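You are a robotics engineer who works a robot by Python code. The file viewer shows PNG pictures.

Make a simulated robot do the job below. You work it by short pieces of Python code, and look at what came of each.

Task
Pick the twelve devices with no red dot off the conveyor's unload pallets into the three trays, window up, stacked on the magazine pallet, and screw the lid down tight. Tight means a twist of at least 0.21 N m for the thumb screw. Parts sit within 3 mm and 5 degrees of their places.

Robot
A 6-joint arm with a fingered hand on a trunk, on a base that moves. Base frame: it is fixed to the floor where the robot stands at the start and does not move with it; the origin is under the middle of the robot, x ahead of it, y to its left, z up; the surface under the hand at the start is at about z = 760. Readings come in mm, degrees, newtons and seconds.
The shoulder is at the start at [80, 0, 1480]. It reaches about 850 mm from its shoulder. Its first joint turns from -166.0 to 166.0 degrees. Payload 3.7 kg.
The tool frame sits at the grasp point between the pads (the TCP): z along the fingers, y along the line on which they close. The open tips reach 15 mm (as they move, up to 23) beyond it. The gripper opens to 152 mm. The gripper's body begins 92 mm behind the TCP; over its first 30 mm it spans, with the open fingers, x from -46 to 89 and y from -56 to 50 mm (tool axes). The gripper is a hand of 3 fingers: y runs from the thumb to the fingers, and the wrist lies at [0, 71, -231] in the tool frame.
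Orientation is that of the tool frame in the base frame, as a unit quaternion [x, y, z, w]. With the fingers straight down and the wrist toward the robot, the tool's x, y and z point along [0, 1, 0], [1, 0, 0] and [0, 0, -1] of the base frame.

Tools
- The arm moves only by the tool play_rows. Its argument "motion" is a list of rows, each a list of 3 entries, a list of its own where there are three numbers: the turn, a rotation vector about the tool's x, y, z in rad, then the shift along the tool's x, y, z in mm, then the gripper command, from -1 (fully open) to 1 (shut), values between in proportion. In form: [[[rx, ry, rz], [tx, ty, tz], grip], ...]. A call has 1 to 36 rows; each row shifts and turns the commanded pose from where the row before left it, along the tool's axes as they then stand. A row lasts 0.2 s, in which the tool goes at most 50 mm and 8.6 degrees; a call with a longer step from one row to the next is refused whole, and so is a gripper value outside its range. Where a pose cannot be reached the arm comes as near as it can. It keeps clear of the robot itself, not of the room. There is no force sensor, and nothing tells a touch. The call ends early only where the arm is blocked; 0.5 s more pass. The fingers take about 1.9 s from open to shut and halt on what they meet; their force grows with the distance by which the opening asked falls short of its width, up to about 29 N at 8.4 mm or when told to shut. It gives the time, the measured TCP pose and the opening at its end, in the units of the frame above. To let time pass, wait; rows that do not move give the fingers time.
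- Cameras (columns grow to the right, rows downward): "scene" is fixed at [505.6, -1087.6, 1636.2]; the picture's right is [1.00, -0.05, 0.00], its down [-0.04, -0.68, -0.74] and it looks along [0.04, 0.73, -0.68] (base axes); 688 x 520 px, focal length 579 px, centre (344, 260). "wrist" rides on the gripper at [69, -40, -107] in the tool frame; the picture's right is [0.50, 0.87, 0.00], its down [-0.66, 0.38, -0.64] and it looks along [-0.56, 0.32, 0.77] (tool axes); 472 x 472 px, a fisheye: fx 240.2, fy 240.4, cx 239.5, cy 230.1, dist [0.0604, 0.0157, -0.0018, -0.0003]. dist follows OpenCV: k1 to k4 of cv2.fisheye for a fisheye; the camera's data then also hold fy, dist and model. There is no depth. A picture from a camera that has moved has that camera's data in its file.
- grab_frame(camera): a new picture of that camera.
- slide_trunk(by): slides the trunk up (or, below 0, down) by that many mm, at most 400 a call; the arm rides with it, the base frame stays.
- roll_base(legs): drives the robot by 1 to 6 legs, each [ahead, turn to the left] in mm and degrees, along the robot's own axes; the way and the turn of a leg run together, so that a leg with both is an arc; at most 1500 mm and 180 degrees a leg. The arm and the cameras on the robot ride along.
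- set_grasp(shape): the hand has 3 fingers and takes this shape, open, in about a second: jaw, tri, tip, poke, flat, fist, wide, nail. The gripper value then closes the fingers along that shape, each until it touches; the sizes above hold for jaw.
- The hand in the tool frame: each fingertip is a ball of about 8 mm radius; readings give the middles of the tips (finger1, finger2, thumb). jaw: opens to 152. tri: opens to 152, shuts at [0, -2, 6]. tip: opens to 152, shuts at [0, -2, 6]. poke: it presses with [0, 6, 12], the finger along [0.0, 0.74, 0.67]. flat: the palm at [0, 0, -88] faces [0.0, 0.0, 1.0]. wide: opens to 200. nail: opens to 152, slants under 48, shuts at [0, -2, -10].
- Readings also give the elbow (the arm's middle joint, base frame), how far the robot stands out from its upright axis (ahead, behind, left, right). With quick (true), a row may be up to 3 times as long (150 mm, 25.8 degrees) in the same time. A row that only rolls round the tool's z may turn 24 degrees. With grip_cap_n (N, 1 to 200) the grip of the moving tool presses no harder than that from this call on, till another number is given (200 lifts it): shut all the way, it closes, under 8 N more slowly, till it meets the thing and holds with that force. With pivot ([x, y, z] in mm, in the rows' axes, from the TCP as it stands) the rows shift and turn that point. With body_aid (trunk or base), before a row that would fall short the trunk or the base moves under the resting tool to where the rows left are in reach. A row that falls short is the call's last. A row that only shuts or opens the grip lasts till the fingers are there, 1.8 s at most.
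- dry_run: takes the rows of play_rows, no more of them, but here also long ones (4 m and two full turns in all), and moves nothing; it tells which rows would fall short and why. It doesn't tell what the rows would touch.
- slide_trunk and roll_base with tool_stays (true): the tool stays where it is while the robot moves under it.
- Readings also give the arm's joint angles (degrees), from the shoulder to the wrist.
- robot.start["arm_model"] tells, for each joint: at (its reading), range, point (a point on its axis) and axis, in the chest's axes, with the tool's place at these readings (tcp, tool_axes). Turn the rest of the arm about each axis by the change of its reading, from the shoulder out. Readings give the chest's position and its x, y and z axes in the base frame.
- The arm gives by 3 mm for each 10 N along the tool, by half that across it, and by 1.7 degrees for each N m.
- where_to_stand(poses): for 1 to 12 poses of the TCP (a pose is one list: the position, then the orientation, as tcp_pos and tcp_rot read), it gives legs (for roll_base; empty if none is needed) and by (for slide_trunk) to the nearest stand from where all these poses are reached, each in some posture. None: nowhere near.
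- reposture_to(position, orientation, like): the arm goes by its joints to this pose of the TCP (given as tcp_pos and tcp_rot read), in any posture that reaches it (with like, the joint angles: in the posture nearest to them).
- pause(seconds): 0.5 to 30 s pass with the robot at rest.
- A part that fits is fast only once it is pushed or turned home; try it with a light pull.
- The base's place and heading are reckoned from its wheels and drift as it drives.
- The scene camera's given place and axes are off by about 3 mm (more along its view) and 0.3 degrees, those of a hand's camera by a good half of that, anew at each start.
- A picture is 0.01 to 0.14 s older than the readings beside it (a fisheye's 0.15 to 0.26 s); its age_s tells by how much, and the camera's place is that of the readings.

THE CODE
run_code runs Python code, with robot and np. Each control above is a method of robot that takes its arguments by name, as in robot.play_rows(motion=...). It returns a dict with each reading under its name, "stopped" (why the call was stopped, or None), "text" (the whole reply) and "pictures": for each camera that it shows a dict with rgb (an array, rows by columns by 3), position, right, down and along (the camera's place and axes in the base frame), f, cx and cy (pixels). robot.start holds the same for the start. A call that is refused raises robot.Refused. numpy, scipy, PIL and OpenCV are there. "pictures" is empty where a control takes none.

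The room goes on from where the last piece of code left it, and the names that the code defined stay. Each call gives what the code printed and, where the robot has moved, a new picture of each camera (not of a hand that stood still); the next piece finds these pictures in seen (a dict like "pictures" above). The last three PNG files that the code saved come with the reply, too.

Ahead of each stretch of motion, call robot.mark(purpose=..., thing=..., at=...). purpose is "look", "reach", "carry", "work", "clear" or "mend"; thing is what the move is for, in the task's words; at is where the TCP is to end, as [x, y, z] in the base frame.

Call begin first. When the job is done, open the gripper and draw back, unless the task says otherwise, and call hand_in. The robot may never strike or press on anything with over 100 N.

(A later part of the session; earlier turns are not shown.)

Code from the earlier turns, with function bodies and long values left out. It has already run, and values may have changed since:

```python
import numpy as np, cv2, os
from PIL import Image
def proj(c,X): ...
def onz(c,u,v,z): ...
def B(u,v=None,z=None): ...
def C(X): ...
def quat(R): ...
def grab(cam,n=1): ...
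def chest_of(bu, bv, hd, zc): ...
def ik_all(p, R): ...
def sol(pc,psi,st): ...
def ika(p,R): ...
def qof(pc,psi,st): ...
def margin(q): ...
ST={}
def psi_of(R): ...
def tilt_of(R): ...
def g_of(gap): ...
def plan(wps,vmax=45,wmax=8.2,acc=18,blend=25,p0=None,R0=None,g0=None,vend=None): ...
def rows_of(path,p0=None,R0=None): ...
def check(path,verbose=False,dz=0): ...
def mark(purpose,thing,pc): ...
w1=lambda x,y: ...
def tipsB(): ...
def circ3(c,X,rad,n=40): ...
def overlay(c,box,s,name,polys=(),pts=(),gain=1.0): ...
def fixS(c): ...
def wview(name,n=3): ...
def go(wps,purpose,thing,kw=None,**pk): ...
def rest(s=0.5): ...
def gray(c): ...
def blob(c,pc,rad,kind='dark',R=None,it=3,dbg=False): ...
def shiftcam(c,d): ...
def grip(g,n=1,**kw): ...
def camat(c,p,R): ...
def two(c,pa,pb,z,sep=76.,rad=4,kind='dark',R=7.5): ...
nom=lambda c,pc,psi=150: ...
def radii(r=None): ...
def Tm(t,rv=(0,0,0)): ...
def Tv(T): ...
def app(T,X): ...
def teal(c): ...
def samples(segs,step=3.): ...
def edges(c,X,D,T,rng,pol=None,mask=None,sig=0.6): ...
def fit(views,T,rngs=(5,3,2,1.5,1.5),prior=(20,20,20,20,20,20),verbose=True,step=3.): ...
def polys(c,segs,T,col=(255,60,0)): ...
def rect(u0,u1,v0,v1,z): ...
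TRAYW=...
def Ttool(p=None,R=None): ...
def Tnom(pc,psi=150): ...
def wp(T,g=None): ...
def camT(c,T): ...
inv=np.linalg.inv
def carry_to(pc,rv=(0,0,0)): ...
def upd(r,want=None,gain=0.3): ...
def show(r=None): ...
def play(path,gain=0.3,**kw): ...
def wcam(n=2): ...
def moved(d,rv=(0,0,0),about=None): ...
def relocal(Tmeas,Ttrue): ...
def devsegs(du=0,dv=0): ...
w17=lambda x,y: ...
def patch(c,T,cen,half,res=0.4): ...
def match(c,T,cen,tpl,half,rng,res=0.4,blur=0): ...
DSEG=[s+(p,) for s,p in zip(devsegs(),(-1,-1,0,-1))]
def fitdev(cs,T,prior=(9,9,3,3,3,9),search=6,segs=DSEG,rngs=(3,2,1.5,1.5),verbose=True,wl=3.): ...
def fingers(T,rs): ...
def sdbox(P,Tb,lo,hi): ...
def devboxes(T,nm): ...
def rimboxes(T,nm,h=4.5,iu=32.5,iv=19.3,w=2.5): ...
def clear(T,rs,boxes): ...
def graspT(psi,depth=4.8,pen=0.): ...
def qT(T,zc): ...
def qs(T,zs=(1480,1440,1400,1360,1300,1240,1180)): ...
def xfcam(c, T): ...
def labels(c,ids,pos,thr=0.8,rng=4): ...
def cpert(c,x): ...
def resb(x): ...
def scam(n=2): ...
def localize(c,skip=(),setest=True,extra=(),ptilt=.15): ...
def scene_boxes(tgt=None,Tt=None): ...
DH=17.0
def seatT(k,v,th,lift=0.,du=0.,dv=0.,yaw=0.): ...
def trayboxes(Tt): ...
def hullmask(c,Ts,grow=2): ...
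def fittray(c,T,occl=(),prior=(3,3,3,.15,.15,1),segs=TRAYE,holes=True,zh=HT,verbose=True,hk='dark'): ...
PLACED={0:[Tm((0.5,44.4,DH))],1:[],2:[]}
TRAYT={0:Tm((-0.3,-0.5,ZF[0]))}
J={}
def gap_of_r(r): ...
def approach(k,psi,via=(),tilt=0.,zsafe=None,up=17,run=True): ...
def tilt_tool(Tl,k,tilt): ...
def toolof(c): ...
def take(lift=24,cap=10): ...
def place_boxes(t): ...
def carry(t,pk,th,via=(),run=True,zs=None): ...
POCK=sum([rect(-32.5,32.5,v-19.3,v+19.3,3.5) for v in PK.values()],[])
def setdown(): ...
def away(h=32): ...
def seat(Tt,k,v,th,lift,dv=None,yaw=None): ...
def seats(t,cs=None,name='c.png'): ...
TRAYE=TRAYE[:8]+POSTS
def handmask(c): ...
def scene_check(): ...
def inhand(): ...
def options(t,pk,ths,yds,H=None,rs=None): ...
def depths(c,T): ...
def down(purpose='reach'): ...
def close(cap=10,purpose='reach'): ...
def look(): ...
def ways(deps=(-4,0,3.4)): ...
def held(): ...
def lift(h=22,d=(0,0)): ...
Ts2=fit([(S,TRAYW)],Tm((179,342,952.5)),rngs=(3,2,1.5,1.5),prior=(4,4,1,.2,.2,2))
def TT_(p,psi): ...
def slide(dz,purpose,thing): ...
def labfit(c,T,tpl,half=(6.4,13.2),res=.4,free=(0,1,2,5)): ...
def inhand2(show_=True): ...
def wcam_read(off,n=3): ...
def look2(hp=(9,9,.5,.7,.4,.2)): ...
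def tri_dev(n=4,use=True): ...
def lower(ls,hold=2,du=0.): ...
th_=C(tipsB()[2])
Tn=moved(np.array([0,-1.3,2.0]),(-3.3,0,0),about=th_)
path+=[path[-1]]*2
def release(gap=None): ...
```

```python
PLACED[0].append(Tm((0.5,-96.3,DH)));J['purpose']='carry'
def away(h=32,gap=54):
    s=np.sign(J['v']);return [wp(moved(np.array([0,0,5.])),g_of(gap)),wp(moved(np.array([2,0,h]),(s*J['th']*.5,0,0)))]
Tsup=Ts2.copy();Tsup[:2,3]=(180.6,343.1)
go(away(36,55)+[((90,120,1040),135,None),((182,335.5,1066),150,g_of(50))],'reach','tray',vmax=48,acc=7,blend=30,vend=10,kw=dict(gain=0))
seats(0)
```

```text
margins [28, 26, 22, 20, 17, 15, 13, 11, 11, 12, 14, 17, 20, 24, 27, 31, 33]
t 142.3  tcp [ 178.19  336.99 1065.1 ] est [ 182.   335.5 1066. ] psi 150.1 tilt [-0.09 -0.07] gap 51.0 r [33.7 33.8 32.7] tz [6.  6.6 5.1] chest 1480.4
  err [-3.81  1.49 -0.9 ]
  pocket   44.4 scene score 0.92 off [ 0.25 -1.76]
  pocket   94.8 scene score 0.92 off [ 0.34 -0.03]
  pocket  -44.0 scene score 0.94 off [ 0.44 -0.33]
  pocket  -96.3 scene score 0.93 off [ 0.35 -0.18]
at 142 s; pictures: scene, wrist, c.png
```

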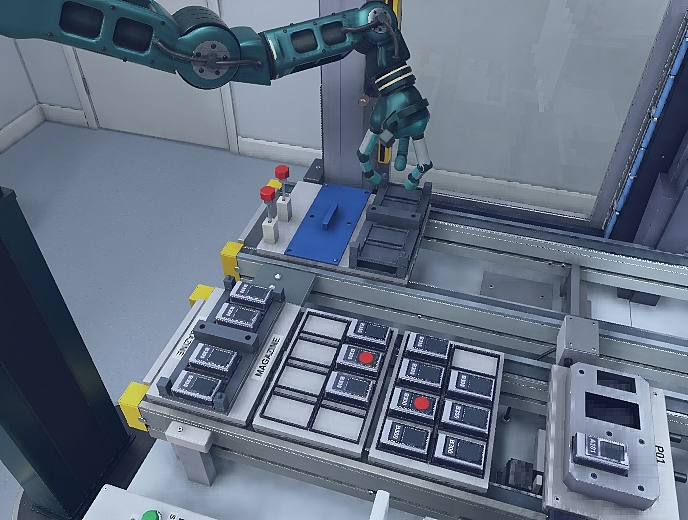

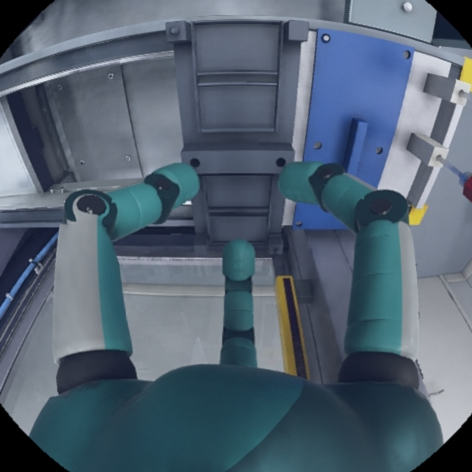

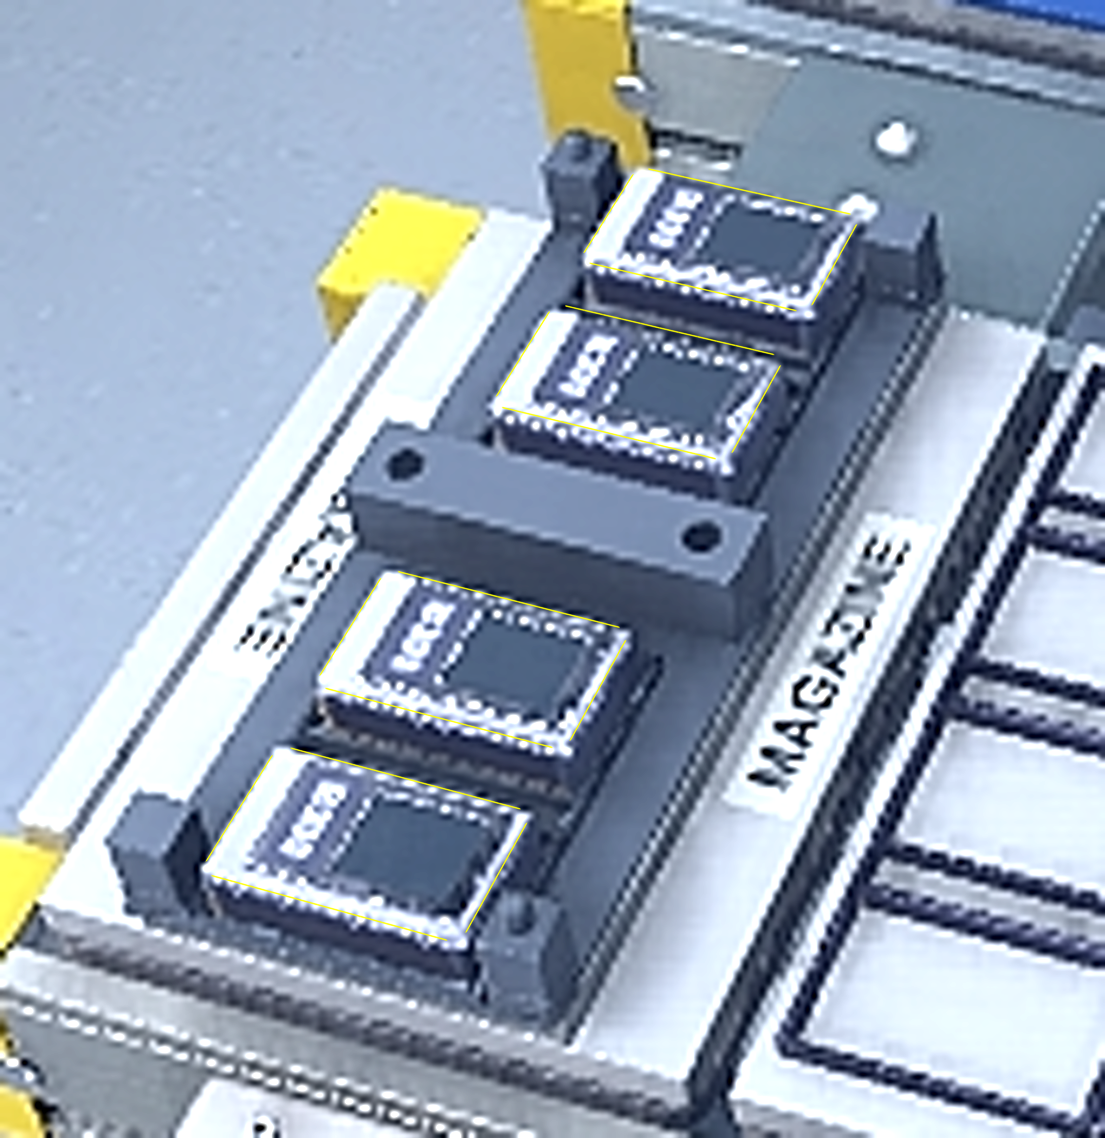

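```python
slide(-66,'reach','tray');rest()
c=wcam(4);Tt=fittray(c,J['Tsup'],prior=(4,4,3,.15,.15,1.5));Tt=fittray(c,Tt,prior=(4,4,3,.15,.15,1.5))
overlay(c,(0,0,472,372),2.6,'a.png',polys(c,TRAYE,Tt)+polys(c,POCK,Tt,(0,255,0)),gain=1.3)
S=scam(4);print(Tv(fit([(S,TRAYW[:2]+TRAYW[6:12])],Ts2,rngs=(2,1.5,1.5),prior=(4,4,.1,.1,.1,2))))
```

```text
t 143.6  tcp [179.95 337.42 998.9 ] est [ 182.   335.5 1000.2] psi 150.1 tilt [0. 0.] gap 51.0 r [33.7 33.8 32.7] tz [6.  6.6 5.1] chest 1414.6
t 144.1  tcp [179.86 337.38 998.4 ] est [ 182.   335.5 1000.2] psi 150.1 tilt [-0.09 -0.07] gap 51.0 r [33.7 33.8 32.7] tz [6.  6.6 5.1] chest 1414.6
  tray n 159 med 0.12 {0: -0.1, 1: -0.2, 2: 0.1, 3: 0.1, 4: 0.0, 5: 0.0, 6: 0.4, 8: -0.9, 9: 0.9, 10: -0.5, 11: 0.9, 12: -0.1} holes [] -> [182.33 344.28 950.33   0.03   0.14   0.05]
  tray n 159 med 0.12 {0: -0.1, 1: -0.2, 2: 0.2, 3: 0.1, 4: -0.0, 5: -0.0, 6: 0.4, 8: -0.9, 9: 1.0, 10: -0.6, 11: 0.8, 12: -0.1} holes [] -> [182.33 344.28 950.32   0.01   0.11   0.05]
  n 67 med|r| 0.13 {0: 0.0, 1: 0.0, 2: -0.2, 3: 0.8, 4: -0.1, 5: 0.2, 6: -0.4, 7: 0.3}
[180.62 343.58 952.09   0.02  -0.04   0.07]
at 144 s; pictures: scene, wrist, a.png
```

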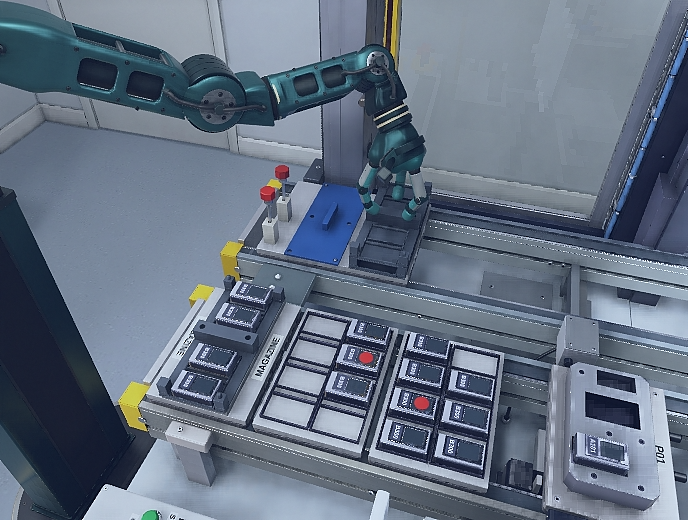

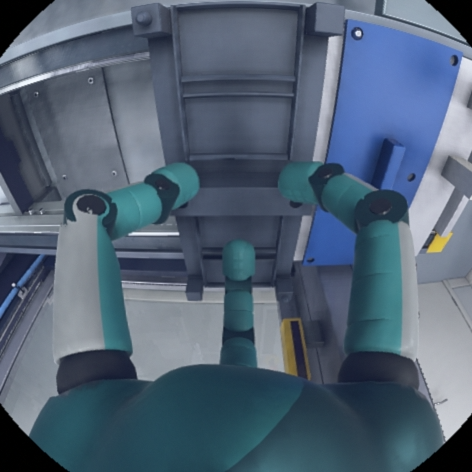

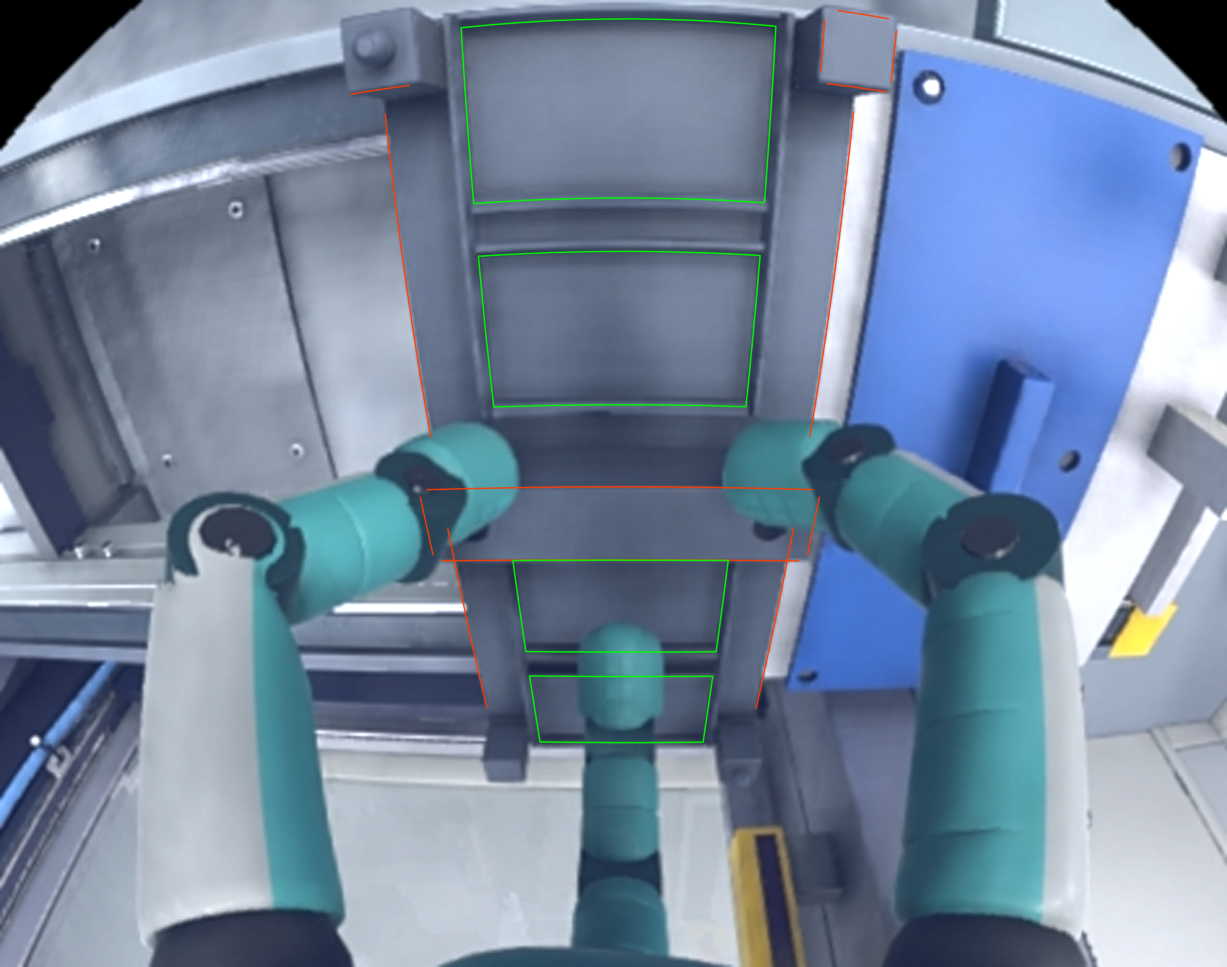

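```python
def tray_grip(Tt,dz=.8):
    Tg=Tm(Tt[:3,3],(0,0,Tv(Tt)[5]))@TT_((0,-7,22+dz),150)
    go([wp(Tm((0,0,10))@Tg),wp(Tg)],'reach','tray',vmax=12,acc=6,blend=4,vend=2,kw=dict(gain=0))
    grip(g_of(27),2,grip_cap_n=200)
    c=wcam(3);T=fittray(c,Tt,prior=(4,4,3,1,1,1.5));print('  tips in tray',app(inv(T)@Ttool(),np.array(ST['r']['fingertips'])).round(1).tolist())
    J['HT']=inv(Ttool())@T;return T
def tray_inhand(name='a.png'):
    c=wcam(4);T=Ttool()@J['HT'];T=fit([(c,TRAYE[:6]+TRAYE[8:])],T,rngs=(8,5,3,2),prior=(5,5,3,5,3,3),verbose=False);T=fittray(c,T,prior=(4,4,3,3,3,3))
    print('  change',Tv(inv(J['HT'])@inv(Ttool())@T),'tips in tray',app(inv(T)@Ttool(),np.array(ST['r']['fingertips'])).round(1).tolist());J['HT']=inv(Ttool())@T
    overlay(c,(0,0,472,372),2.6,name,polys(c,TRAYE,T)+polys(c,POCK,T,(0,255,0)),gain=1.3);return T
Tg_=tray_grip(Tt)
assert np.abs(Tv(inv(Tt)@Tg_))[:2].max()<3.5
go([wp(moved(np.array([0,0,30.])))],'carry','tray',vmax=10,acc=3,vend=6,kw=dict(gain=0));rest()
Th=tray_inhand()
```

```text
margins [33, 28, 24, 23]
t 145.1  tcp [179.67 338.48 973.3 ] est [182.34 337.28 973.12] psi 150.1 tilt [-0.09 -0.07] gap 51.0 r [33.7 33.8 32.7] tz [6.  6.6 5.1] chest 1414.6
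  err [-2.67  1.2   0.18]
t 146.4  tcp [179.9  338.14 972.8 ] est [182.34 337.28 973.12] psi 150.1 tilt [-0.16  0.01] gap 29.9 r [16.9 23.9 17. ] tz [2.9 6.  4.5] chest 1414.6
  tray n 126 med 0.13 {0: -0.0, 1: -0.1, 2: 0.1, 3: 0.1, 4: -0.3, 5: 0.2, 6: 0.7, 8: -0.5, 9: 2.1, 10: -1.3, 11: 0.5} holes [] -> [182.31 346.78 951.73  -0.57  -0.37   0.04]
  tips in tray [[-14.5, -18.1, 18.4], [0.7, 14.3, 15.5], [14.7, -18.3, 16.6]]
margins [24, 27, 30, 33, 34]
t 148.1  tcp [ 179.12  336.48 1001.6 ] est [ 182.34  337.28 1003.12] psi 150.1 tilt [-0.09 -0.07] gap 29.9 r [16.5 25.8 16.8] tz [2.3 6.1 3.5] chest 1414.6
  err [-3.21 -0.81 -1.52]
t 148.6  tcp [ 179.15  336.7  1001.6 ] est [ 182.34  337.28 1003.12] psi 150.1 tilt [-0.09 -0.07] gap 29.8 r [16.5 25.8 16.8] tz [2.3 6.1 3.5] chest 1414.6
  tray n 138 med 0.13 {0: -0.0, 1: -0.2, 2: 0.0, 3: 0.0, 4: -0.3, 5: 0.1, 6: 0.6, 8: -0.3, 9: -0.5, 10: -0.8, 11: 0.6} holes [] -> [182.54 346.31 980.93  -4.22  -0.09  -0.23]
  change [ 0.22 -0.46 -0.8  -3.65  0.28 -0.26] tips in tray [[-14.7, -18.2, 18.6], [-0.6, 15.6, 17.3], [14.3, -19.0, 17.3]]
at 149 s; pictures: scene, wrist, a.png
```

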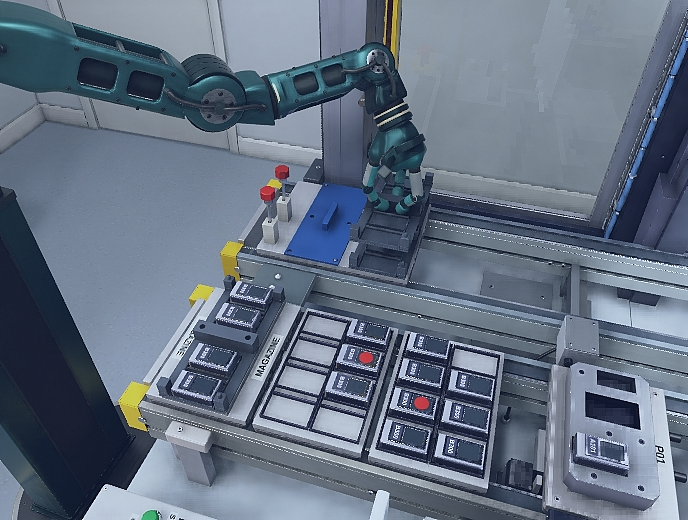

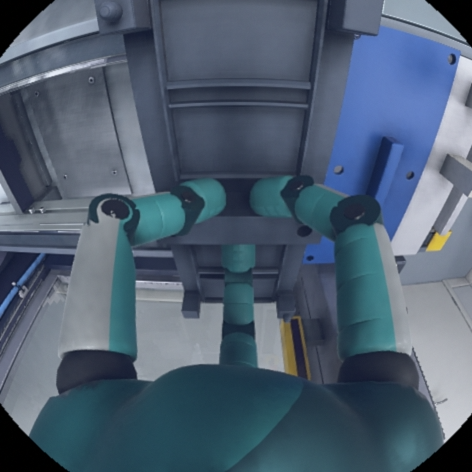

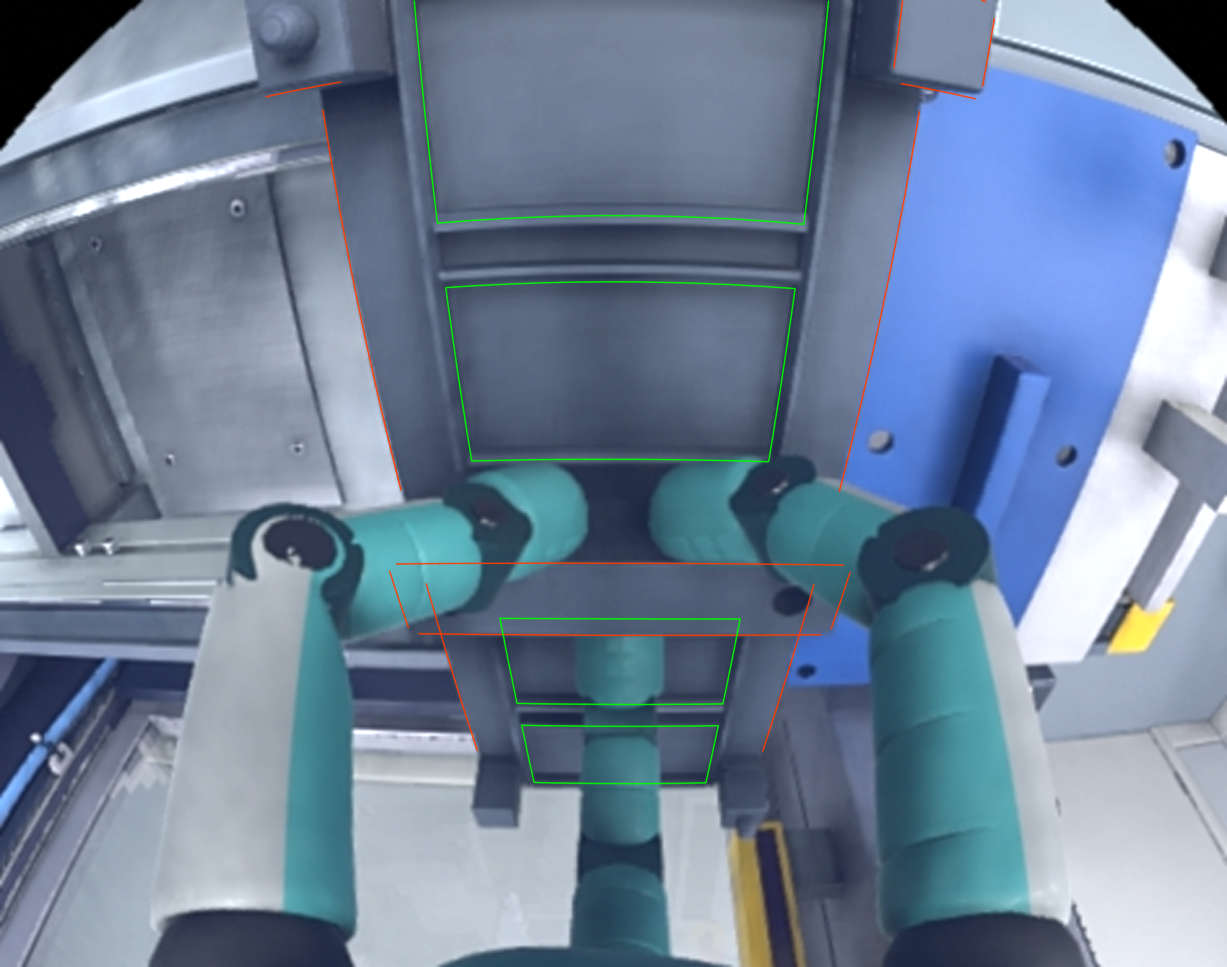

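```python
def hand_for(T):return T@inv(J['HT'])
T1=Tm((-.3,-.5,962.5))
go([wp(hand_for(Tm((165,260,994),(-2,0,0)))),wp(hand_for(Tm((110,120,996)))),wp(hand_for(Tm((0,0,30))@T1)),wp(hand_for(Tm((0,0,16))@T1))],'carry','tray',vmax=36,acc=7,blend=40,vend=3,kw=dict(gain=0));rest()
Th=tray_inhand();print(Tv(Th))
S=scam(5);overlay(S,(140,235,310,430),6,'b.png',polys(S,TRAYW,Th),gain=1.5);
```

```text
margins [32, 29, 26, 23, 20, 18, 16, 15, 14, 12, 11, 11, 11, 10, 9, 10, 10]
t 152.6  tcp [ -1.31 -11.31 999.3 ] est [ -0.43 -11.14 999.97] psi 150.7 tilt [-0.13  4.4 ] gap 30.0 r [16.5 25.8 16.8] tz [2.3 6.1 3.5] chest 1414.6
  err [-0.88 -0.17 -0.67]
t 153.1  tcp [ -1.31 -11.31 999.3 ] est [ -0.43 -11.14 999.97] psi 150.7 tilt [-0.29  4.41] gap 30.0 r [16.5 25.8 16.8] tz [2.3 6.1 3.5] chest 1414.6
  tray n 128 med 0.26 {0: -0.1, 1: 0.1, 2: -0.4, 3: 0.4, 4: -0.3, 5: 0.3, 6: 0.7, 8: 0.4, 9: 0.4, 10: 0.1, 11: 0.6} holes [] -> [  0.62  -1.82 979.47  -0.94  -0.15   0.22]
  change [ 0.92 -1.32  0.97 -0.94 -0.15  0.22] tips in tray [[-15.7, -17.1, 17.4], [-1.4, 16.6, 16.6], [13.3, -18.0, 16.0]]
[  0.62  -1.82 979.47  -0.94  -0.15   0.22]
at 153 s; pictures: scene, wrist, a.png, b.png
```

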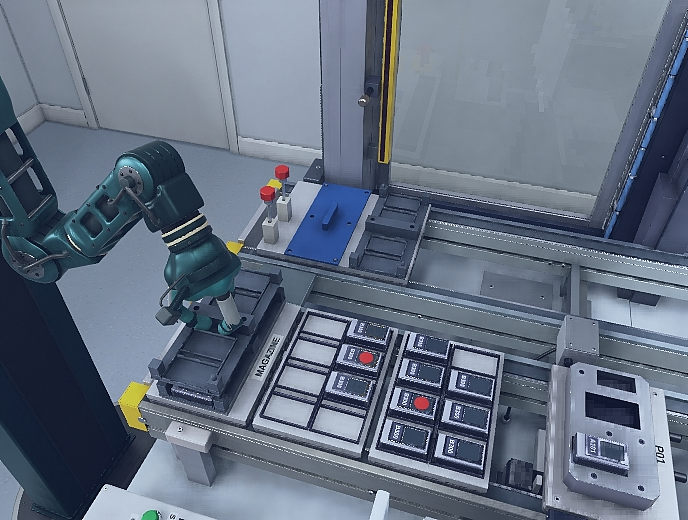

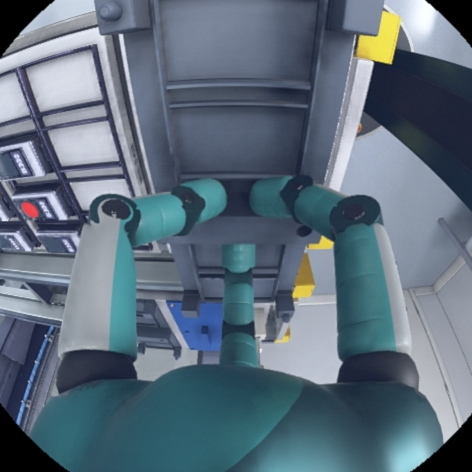

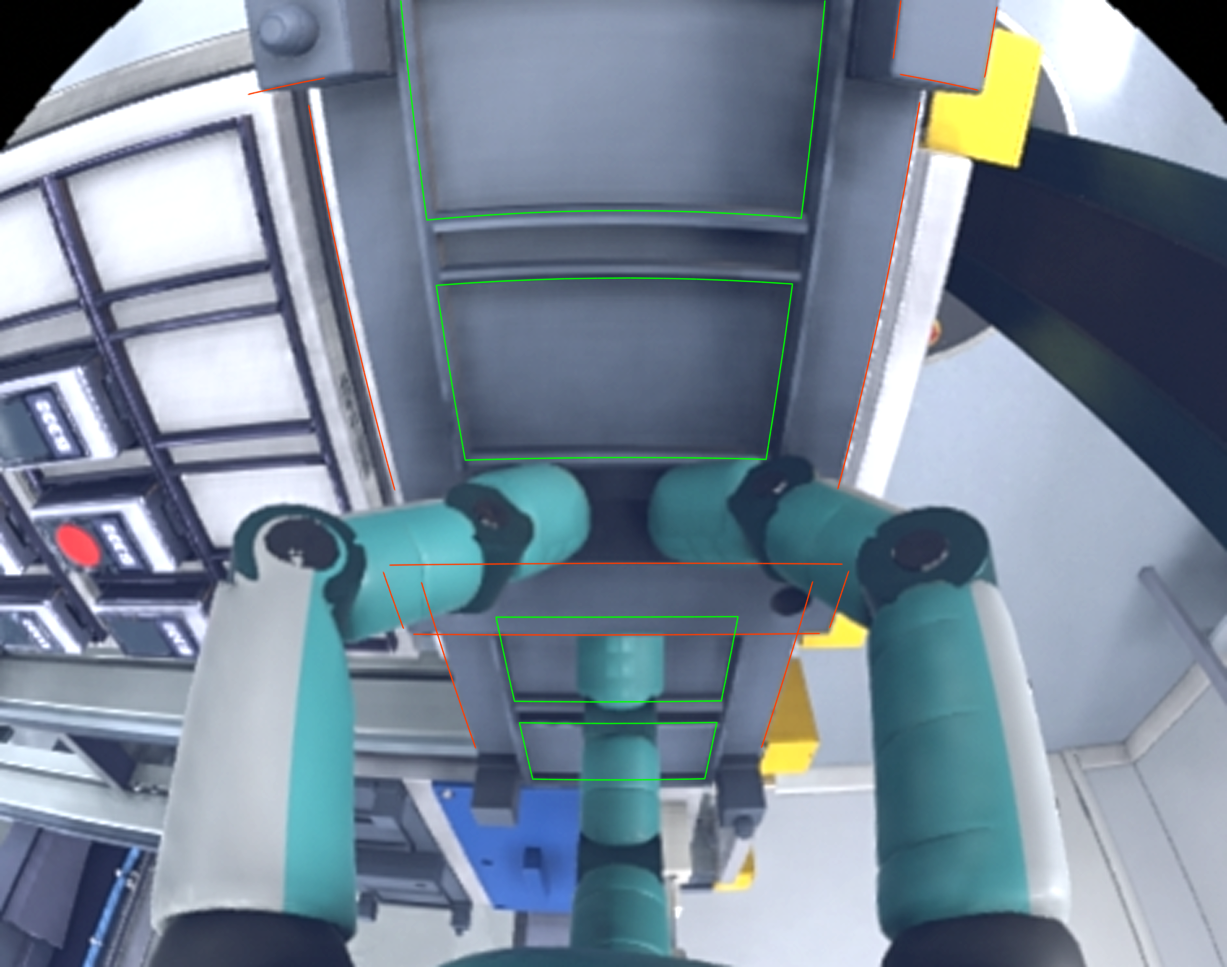

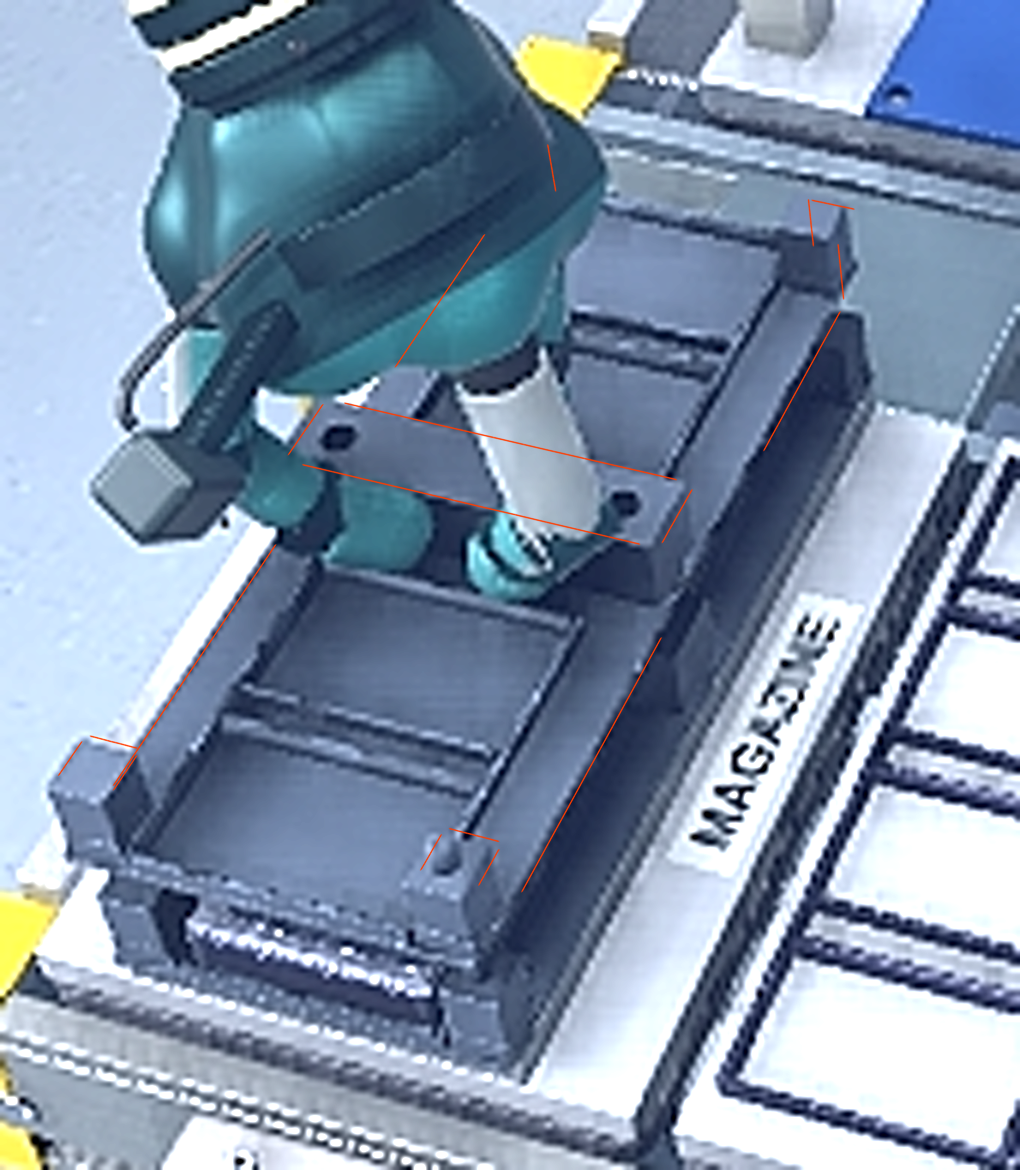

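```python
J['HT']=inv(Ttool())@Tm((-.3,-.5,978.5));Th=Ttool()@J['HT']
VIS=[TRAYW[i] for i in(0,1,2,6,7,8,9,10,11,12,13,14,16)]+[((-45,-11,22),(0,-11,22)),((-45,11,22),(-15,11,22)),((30,11,22),(48,11,22))]
Tsc=fit([(S,VIS)],Th,rngs=(2.5,1.5,1.5),prior=(4,4,.05,.05,.05,2));print('scene, z fixed',Tv(Tsc))
Tsc2=fit([(S,VIS)],Th,rngs=(2.5,1.5,1.5),prior=(4,4,3,1,1,2));print('scene, free',Tv(Tsc2))
for s in(-1,1):print('hole',C(onz(S,*blob(S,app(Tsc,(s*38,0,22)),4.2,'dark',R=7),1000.5)))
c=wcam(4);cc=localize(c,setest=False);print('wrist',Tv(toolof(cc)@J['HT']))
overlay(S,(140,235,310,430),6,'b.png',polys(S,VIS,Tsc),gain=1.5);
```

```text
n 116 med|r| 0.13 {0: 0.1, 1: -0.2, 2: -0.0, 3: 0.1, 4: 1.0, 5: -0.1, 6: -0.0, 7: -0.2, 8: 0.6, 9: 0.1, 10: 0.7, 11: -1.2, 12: 0.4, 13: 0.0, 14: 0.2, 15: -0.0}
scene, z fixed [ -1.69  -1.25 978.5   -0.    -0.     0.17]
  n 119 med|r| 0.18 {0: 0.1, 1: -0.3, 2: -0.0, 3: 0.1, 4: 0.9, 5: 0.1, 6: 0.3, 7: -0.2, 8: 0.5, 9: 1.3, 10: 1.1, 11: -1.0, 12: 0.2, 13: -0.2, 14: -0.1, 15: -0.3}
scene, free [ -0.8   -1.97 980.31   0.52  -0.24  -0.06]
hole [ -40.63   -1.41 1000.5 ]
hole [  35.79   -2.2  1000.5 ]
  loc [(1, 1), (1, 2), (1, 3), (2, 3)] corr [-1.19  0.89  0.68  0.04 -0.04 -0.22] sd [0.78 0.57 0.79] res 0.39 | tool [  -1.22  -10.18 1000.71] reading-tool [-0.09 -1.13 -1.41]
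wrist [ -1.03   0.47 979.25   0.04  -0.04  -0.22]
at 153 s; pictures: b.png
```

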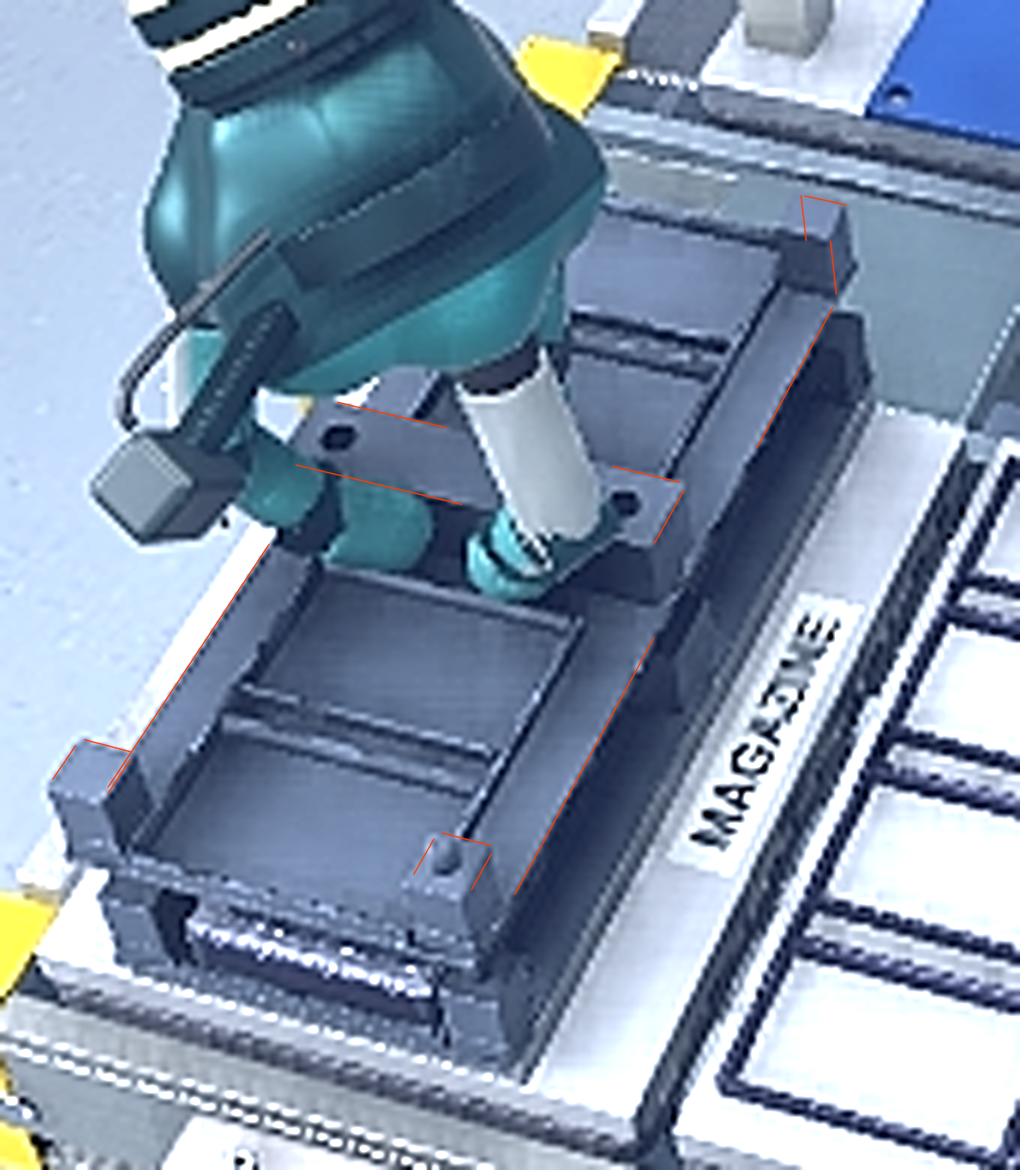

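```python
for px in[(140+405/6.5-.5,255+464.5/6.5-.5),(140+702/6.5-.5,255+537/6.5-.5)]:print(C(onz(S,*px,958.5)))
for z in(1000.5,1001.5,1002.5):print(z,[C(onz(S,*blob(S,app(Tsc,(s*38,0,22)),4.2,'dark',R=7),z)) for s in(-1,1)])
LOW=[((-52,-113,0),(-52,-101,0)),((-50,-115,0),(50,-115,0)),((52,-98,0),(52,-15,0)),((52,15,0),(52,98,0)),((38,-115,2),(38,-115,18)),((-38,-115,2),(-38,-115,18)),((-52,-115,2),(-52,-115,18))]
overlay(S,(140,350,240,430),12,'b.png',polys(S,LOW,TRAYT[0],(0,255,0))+polys(S,LOW,Tsc),gain=1.6)
overlay(S,(140,350,240,430),12,'a.png',gain=1.6);
```

```text
[-39.11  -0.58 958.5 ]
[ 37.26  -0.47 958.5 ]
1000.5 [array([ -40.63,   -1.41, 1000.5 ]), array([  35.79,   -2.2 , 1000.5 ])]
1001.5 [array([ -40.03,   -2.19, 1001.5 ]), array([  36.27,   -2.97, 1001.5 ])]
1002.5 [array([ -39.43,   -2.97, 1002.5 ]), array([  36.75,   -3.75, 1002.5 ])]
at 153 s; pictures: b.png, a.png
```

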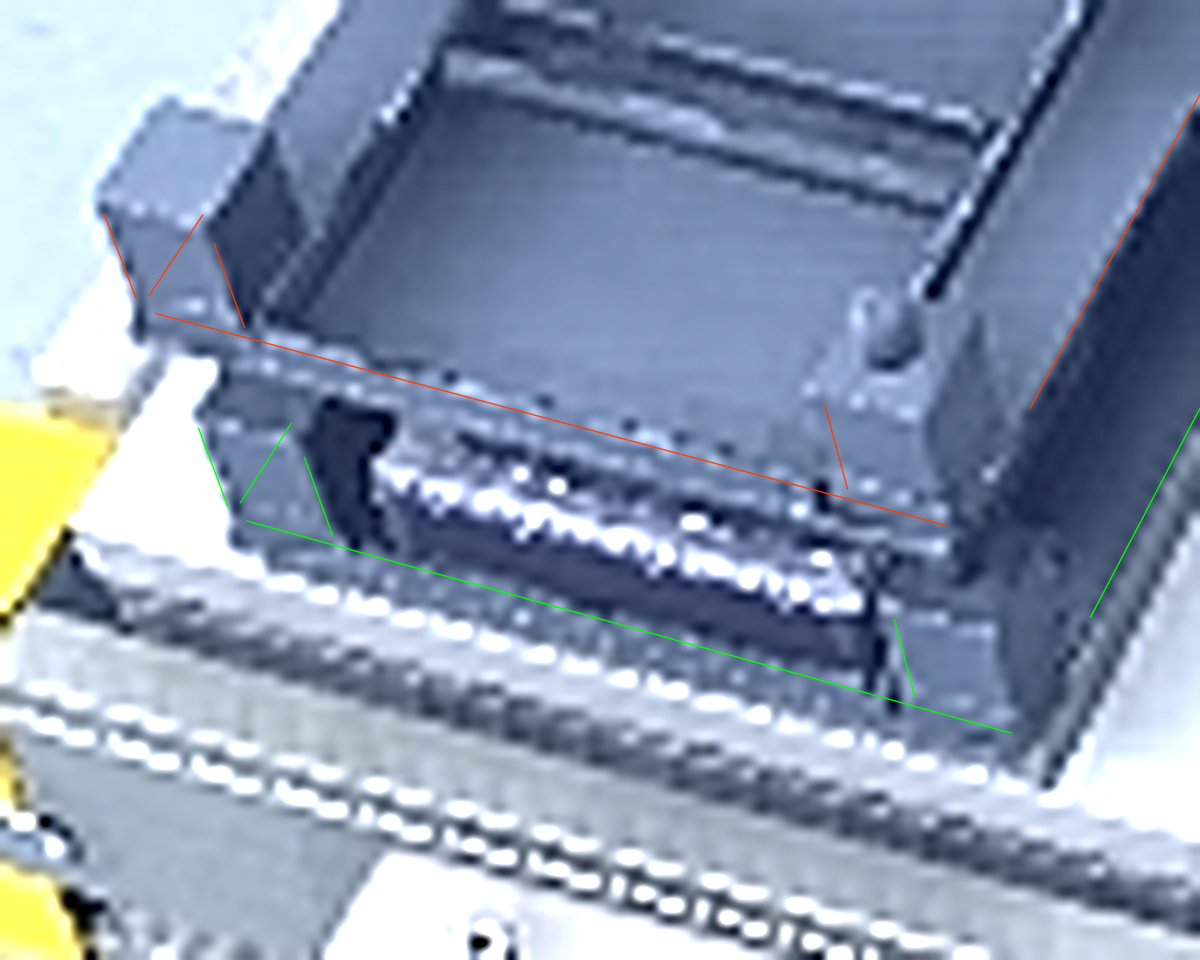

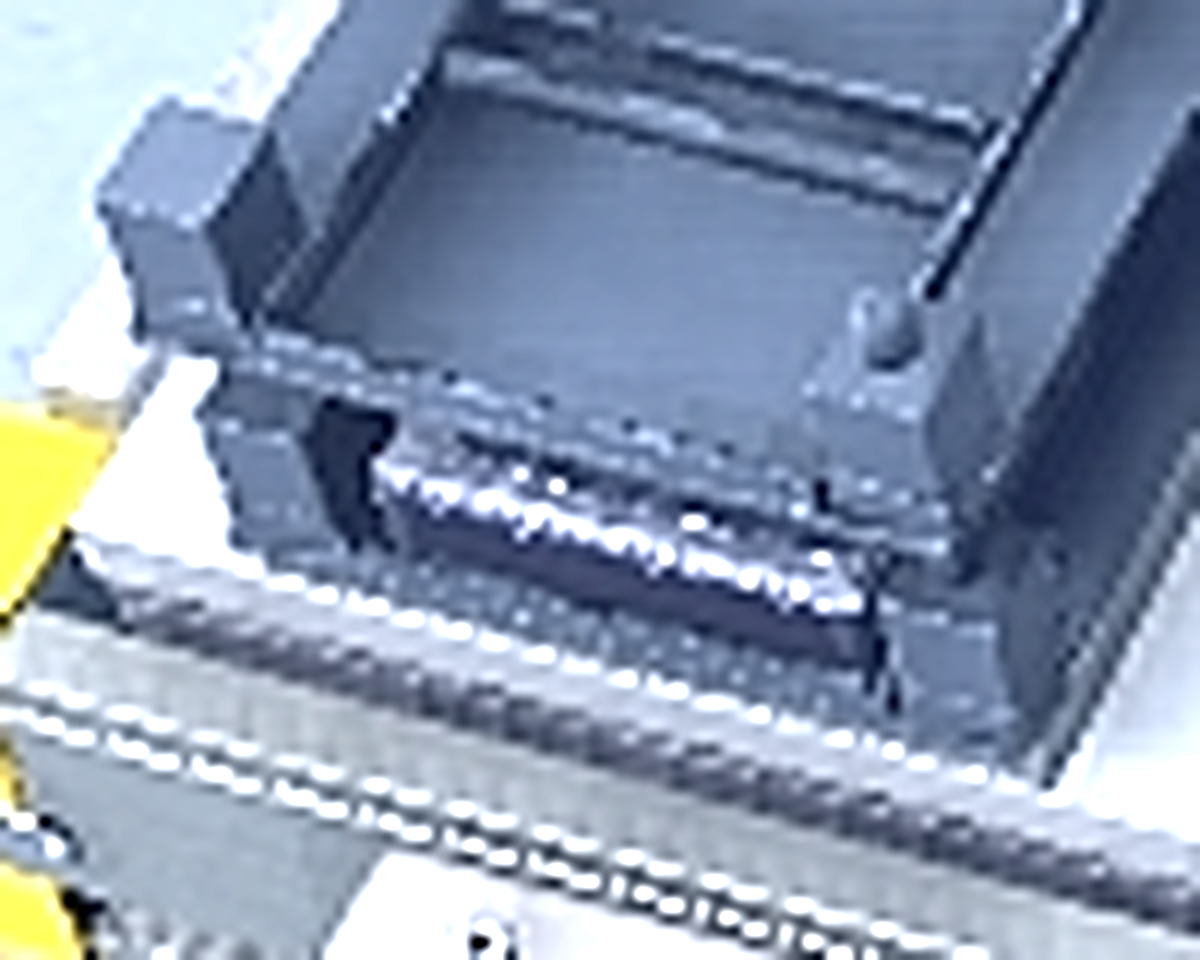

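```python
path=plan([wp(moved(np.array([1.1,1.0,-5.]))),wp(moved(np.array([1.1,1.0,-17.])))],vmax=3.5,acc=3,blend=1.5,vend=2);path+=[path[-1]]
print(check(path));mark('carry','tray',C(path[-1][0]));play(path,gain=0)
def tray_seat(zf,name='b.png'):
    S=scam(5);T=Tm((-.5,-.5,zf))
    Tsc=fit([(S,VIS)],T,rngs=(2.5,1.5,1.5),prior=(4,4,.05,.05,.05,2),verbose=False);print('scene, z fixed',Tv(Tsc))
    print('holes',[C(onz(S,*blob(S,app(Tsc,(s*38,0,22)),4.2,'dark',R=7),zf+22)) for s in(-1,1)])
    overlay(S,(140,245,310,430),6.5,name,gain=1.5);return Tsc
Tsc=tray_seat(962.5)
c=wcam(4);cc=localize(c,setest=False);print('wrist',Tv(toolof(cc)@J['HT']))
```

```text
[11, 11, 12, 12, 13, 13, 13]
t 154.9  tcp [ -0.09 -10.55 981.4 ] est [  0.67 -10.14 982.97] psi 150.7 tilt [-0.29  4.41] gap 29.6 r [16.5 25.8 16.3] tz [2.3 6.1 3. ] chest 1414.6
  err [-0.76 -0.41 -1.57]
scene, z fixed [  0.61  -1.82 962.5    0.     0.     0.08]
holes [array([-38.08,  -1.75, 984.5 ]), array([ 38.05,  -2.59, 984.5 ])]
  loc [(1, 2), (1, 3)] corr [-2.28 -2.23  1.72  0.03 -0.01  0.05] sd [1.4  0.93 0.99] res 0.06 | tool [ -1.68 -12.32 984.73] reading-tool [ 1.59  1.78 -3.33]
wrist [ -1.56  -1.68 963.27   0.03  -0.01   0.05]
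at 155 s; pictures: scene, wrist, b.png
```

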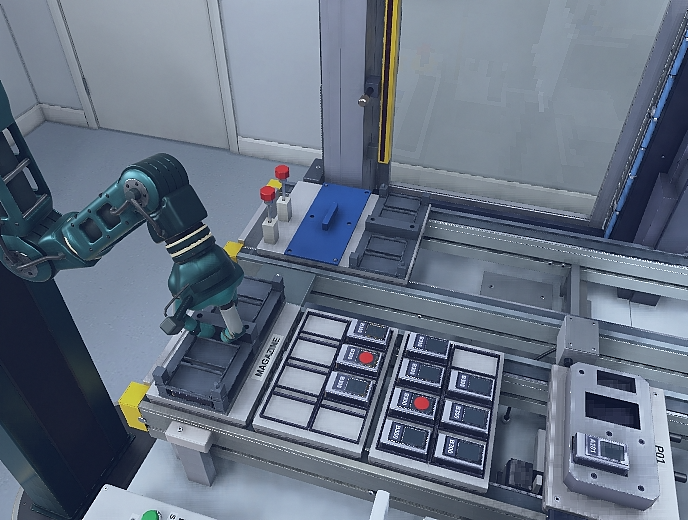

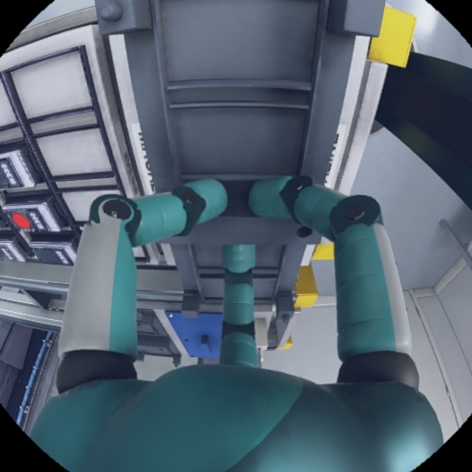

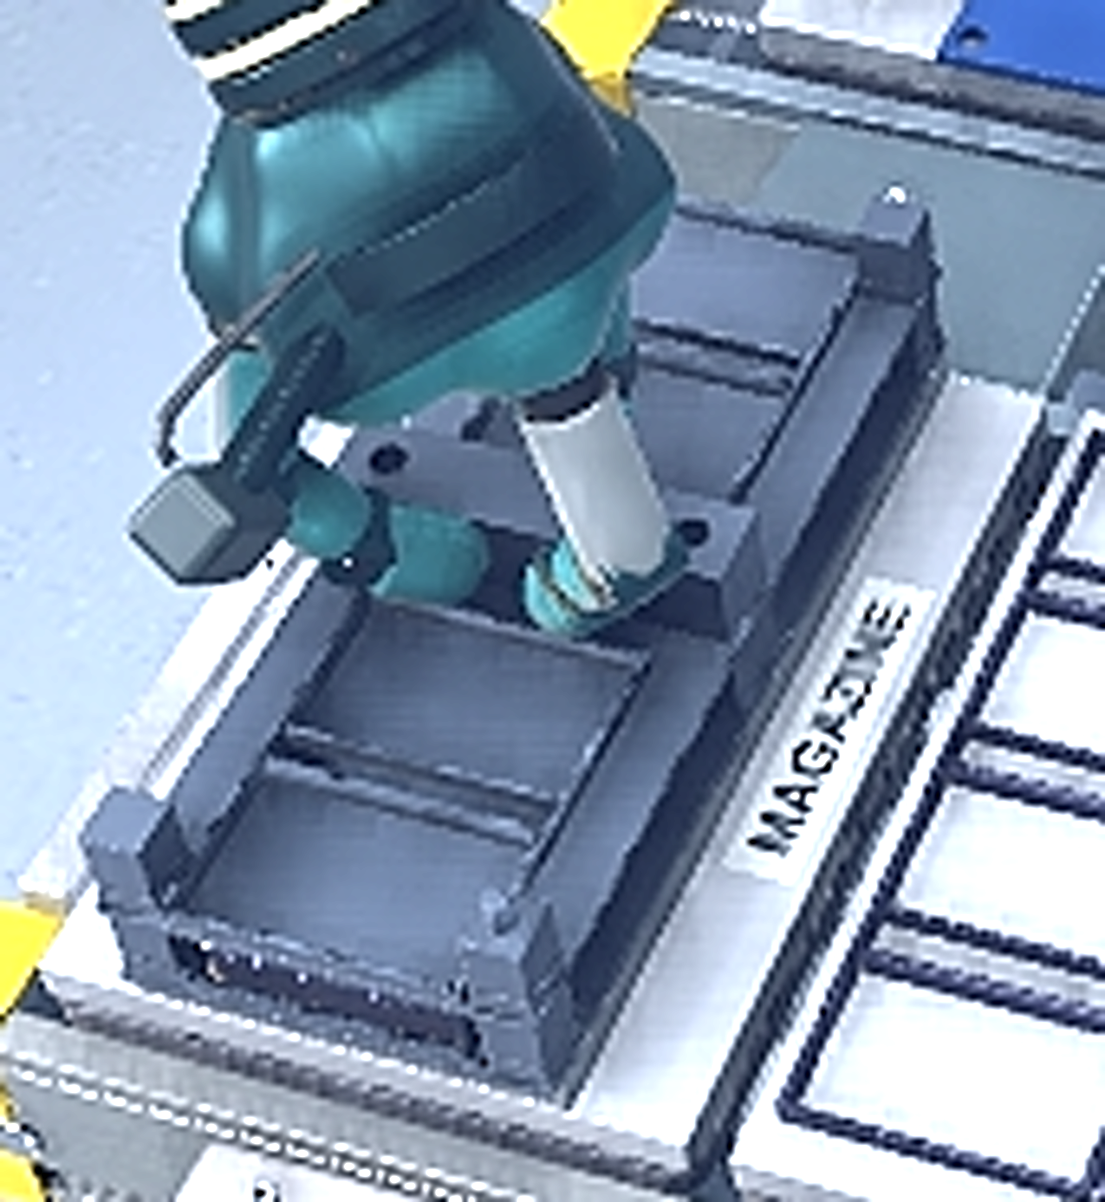

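```python
S=scam(10)
def vpatch(c,o,a,b,na,nb,res=.2,gain=1.6):
    A,Bb=np.meshgrid(np.arange(0,na,res),np.arange(0,nb,res));P_=np.array(o)+A[...,None]*np.array(a)+Bb[...,None]*np.array(b)
    p=proj(c,B(P_)).astype(np.float32);return np.clip(cv2.remap(np.ascontiguousarray(c['rgb']),p[...,0],p[...,1],cv2.INTER_CUBIC)*float(gain),0,255).astype(np.uint8)
im1=vpatch(S,(-65,-115.5,1000),(1,0,0),(0,0,-1),130,78,.11);im2=vpatch(S,(51.7,-130,1000),(0,1,0),(0,0,-1),260,78,.2)
Image.fromarray(im1).save('a.png');Image.fromarray(im2).save('b.png')
```

```text
at 155 s; pictures: a.png, b.png
```

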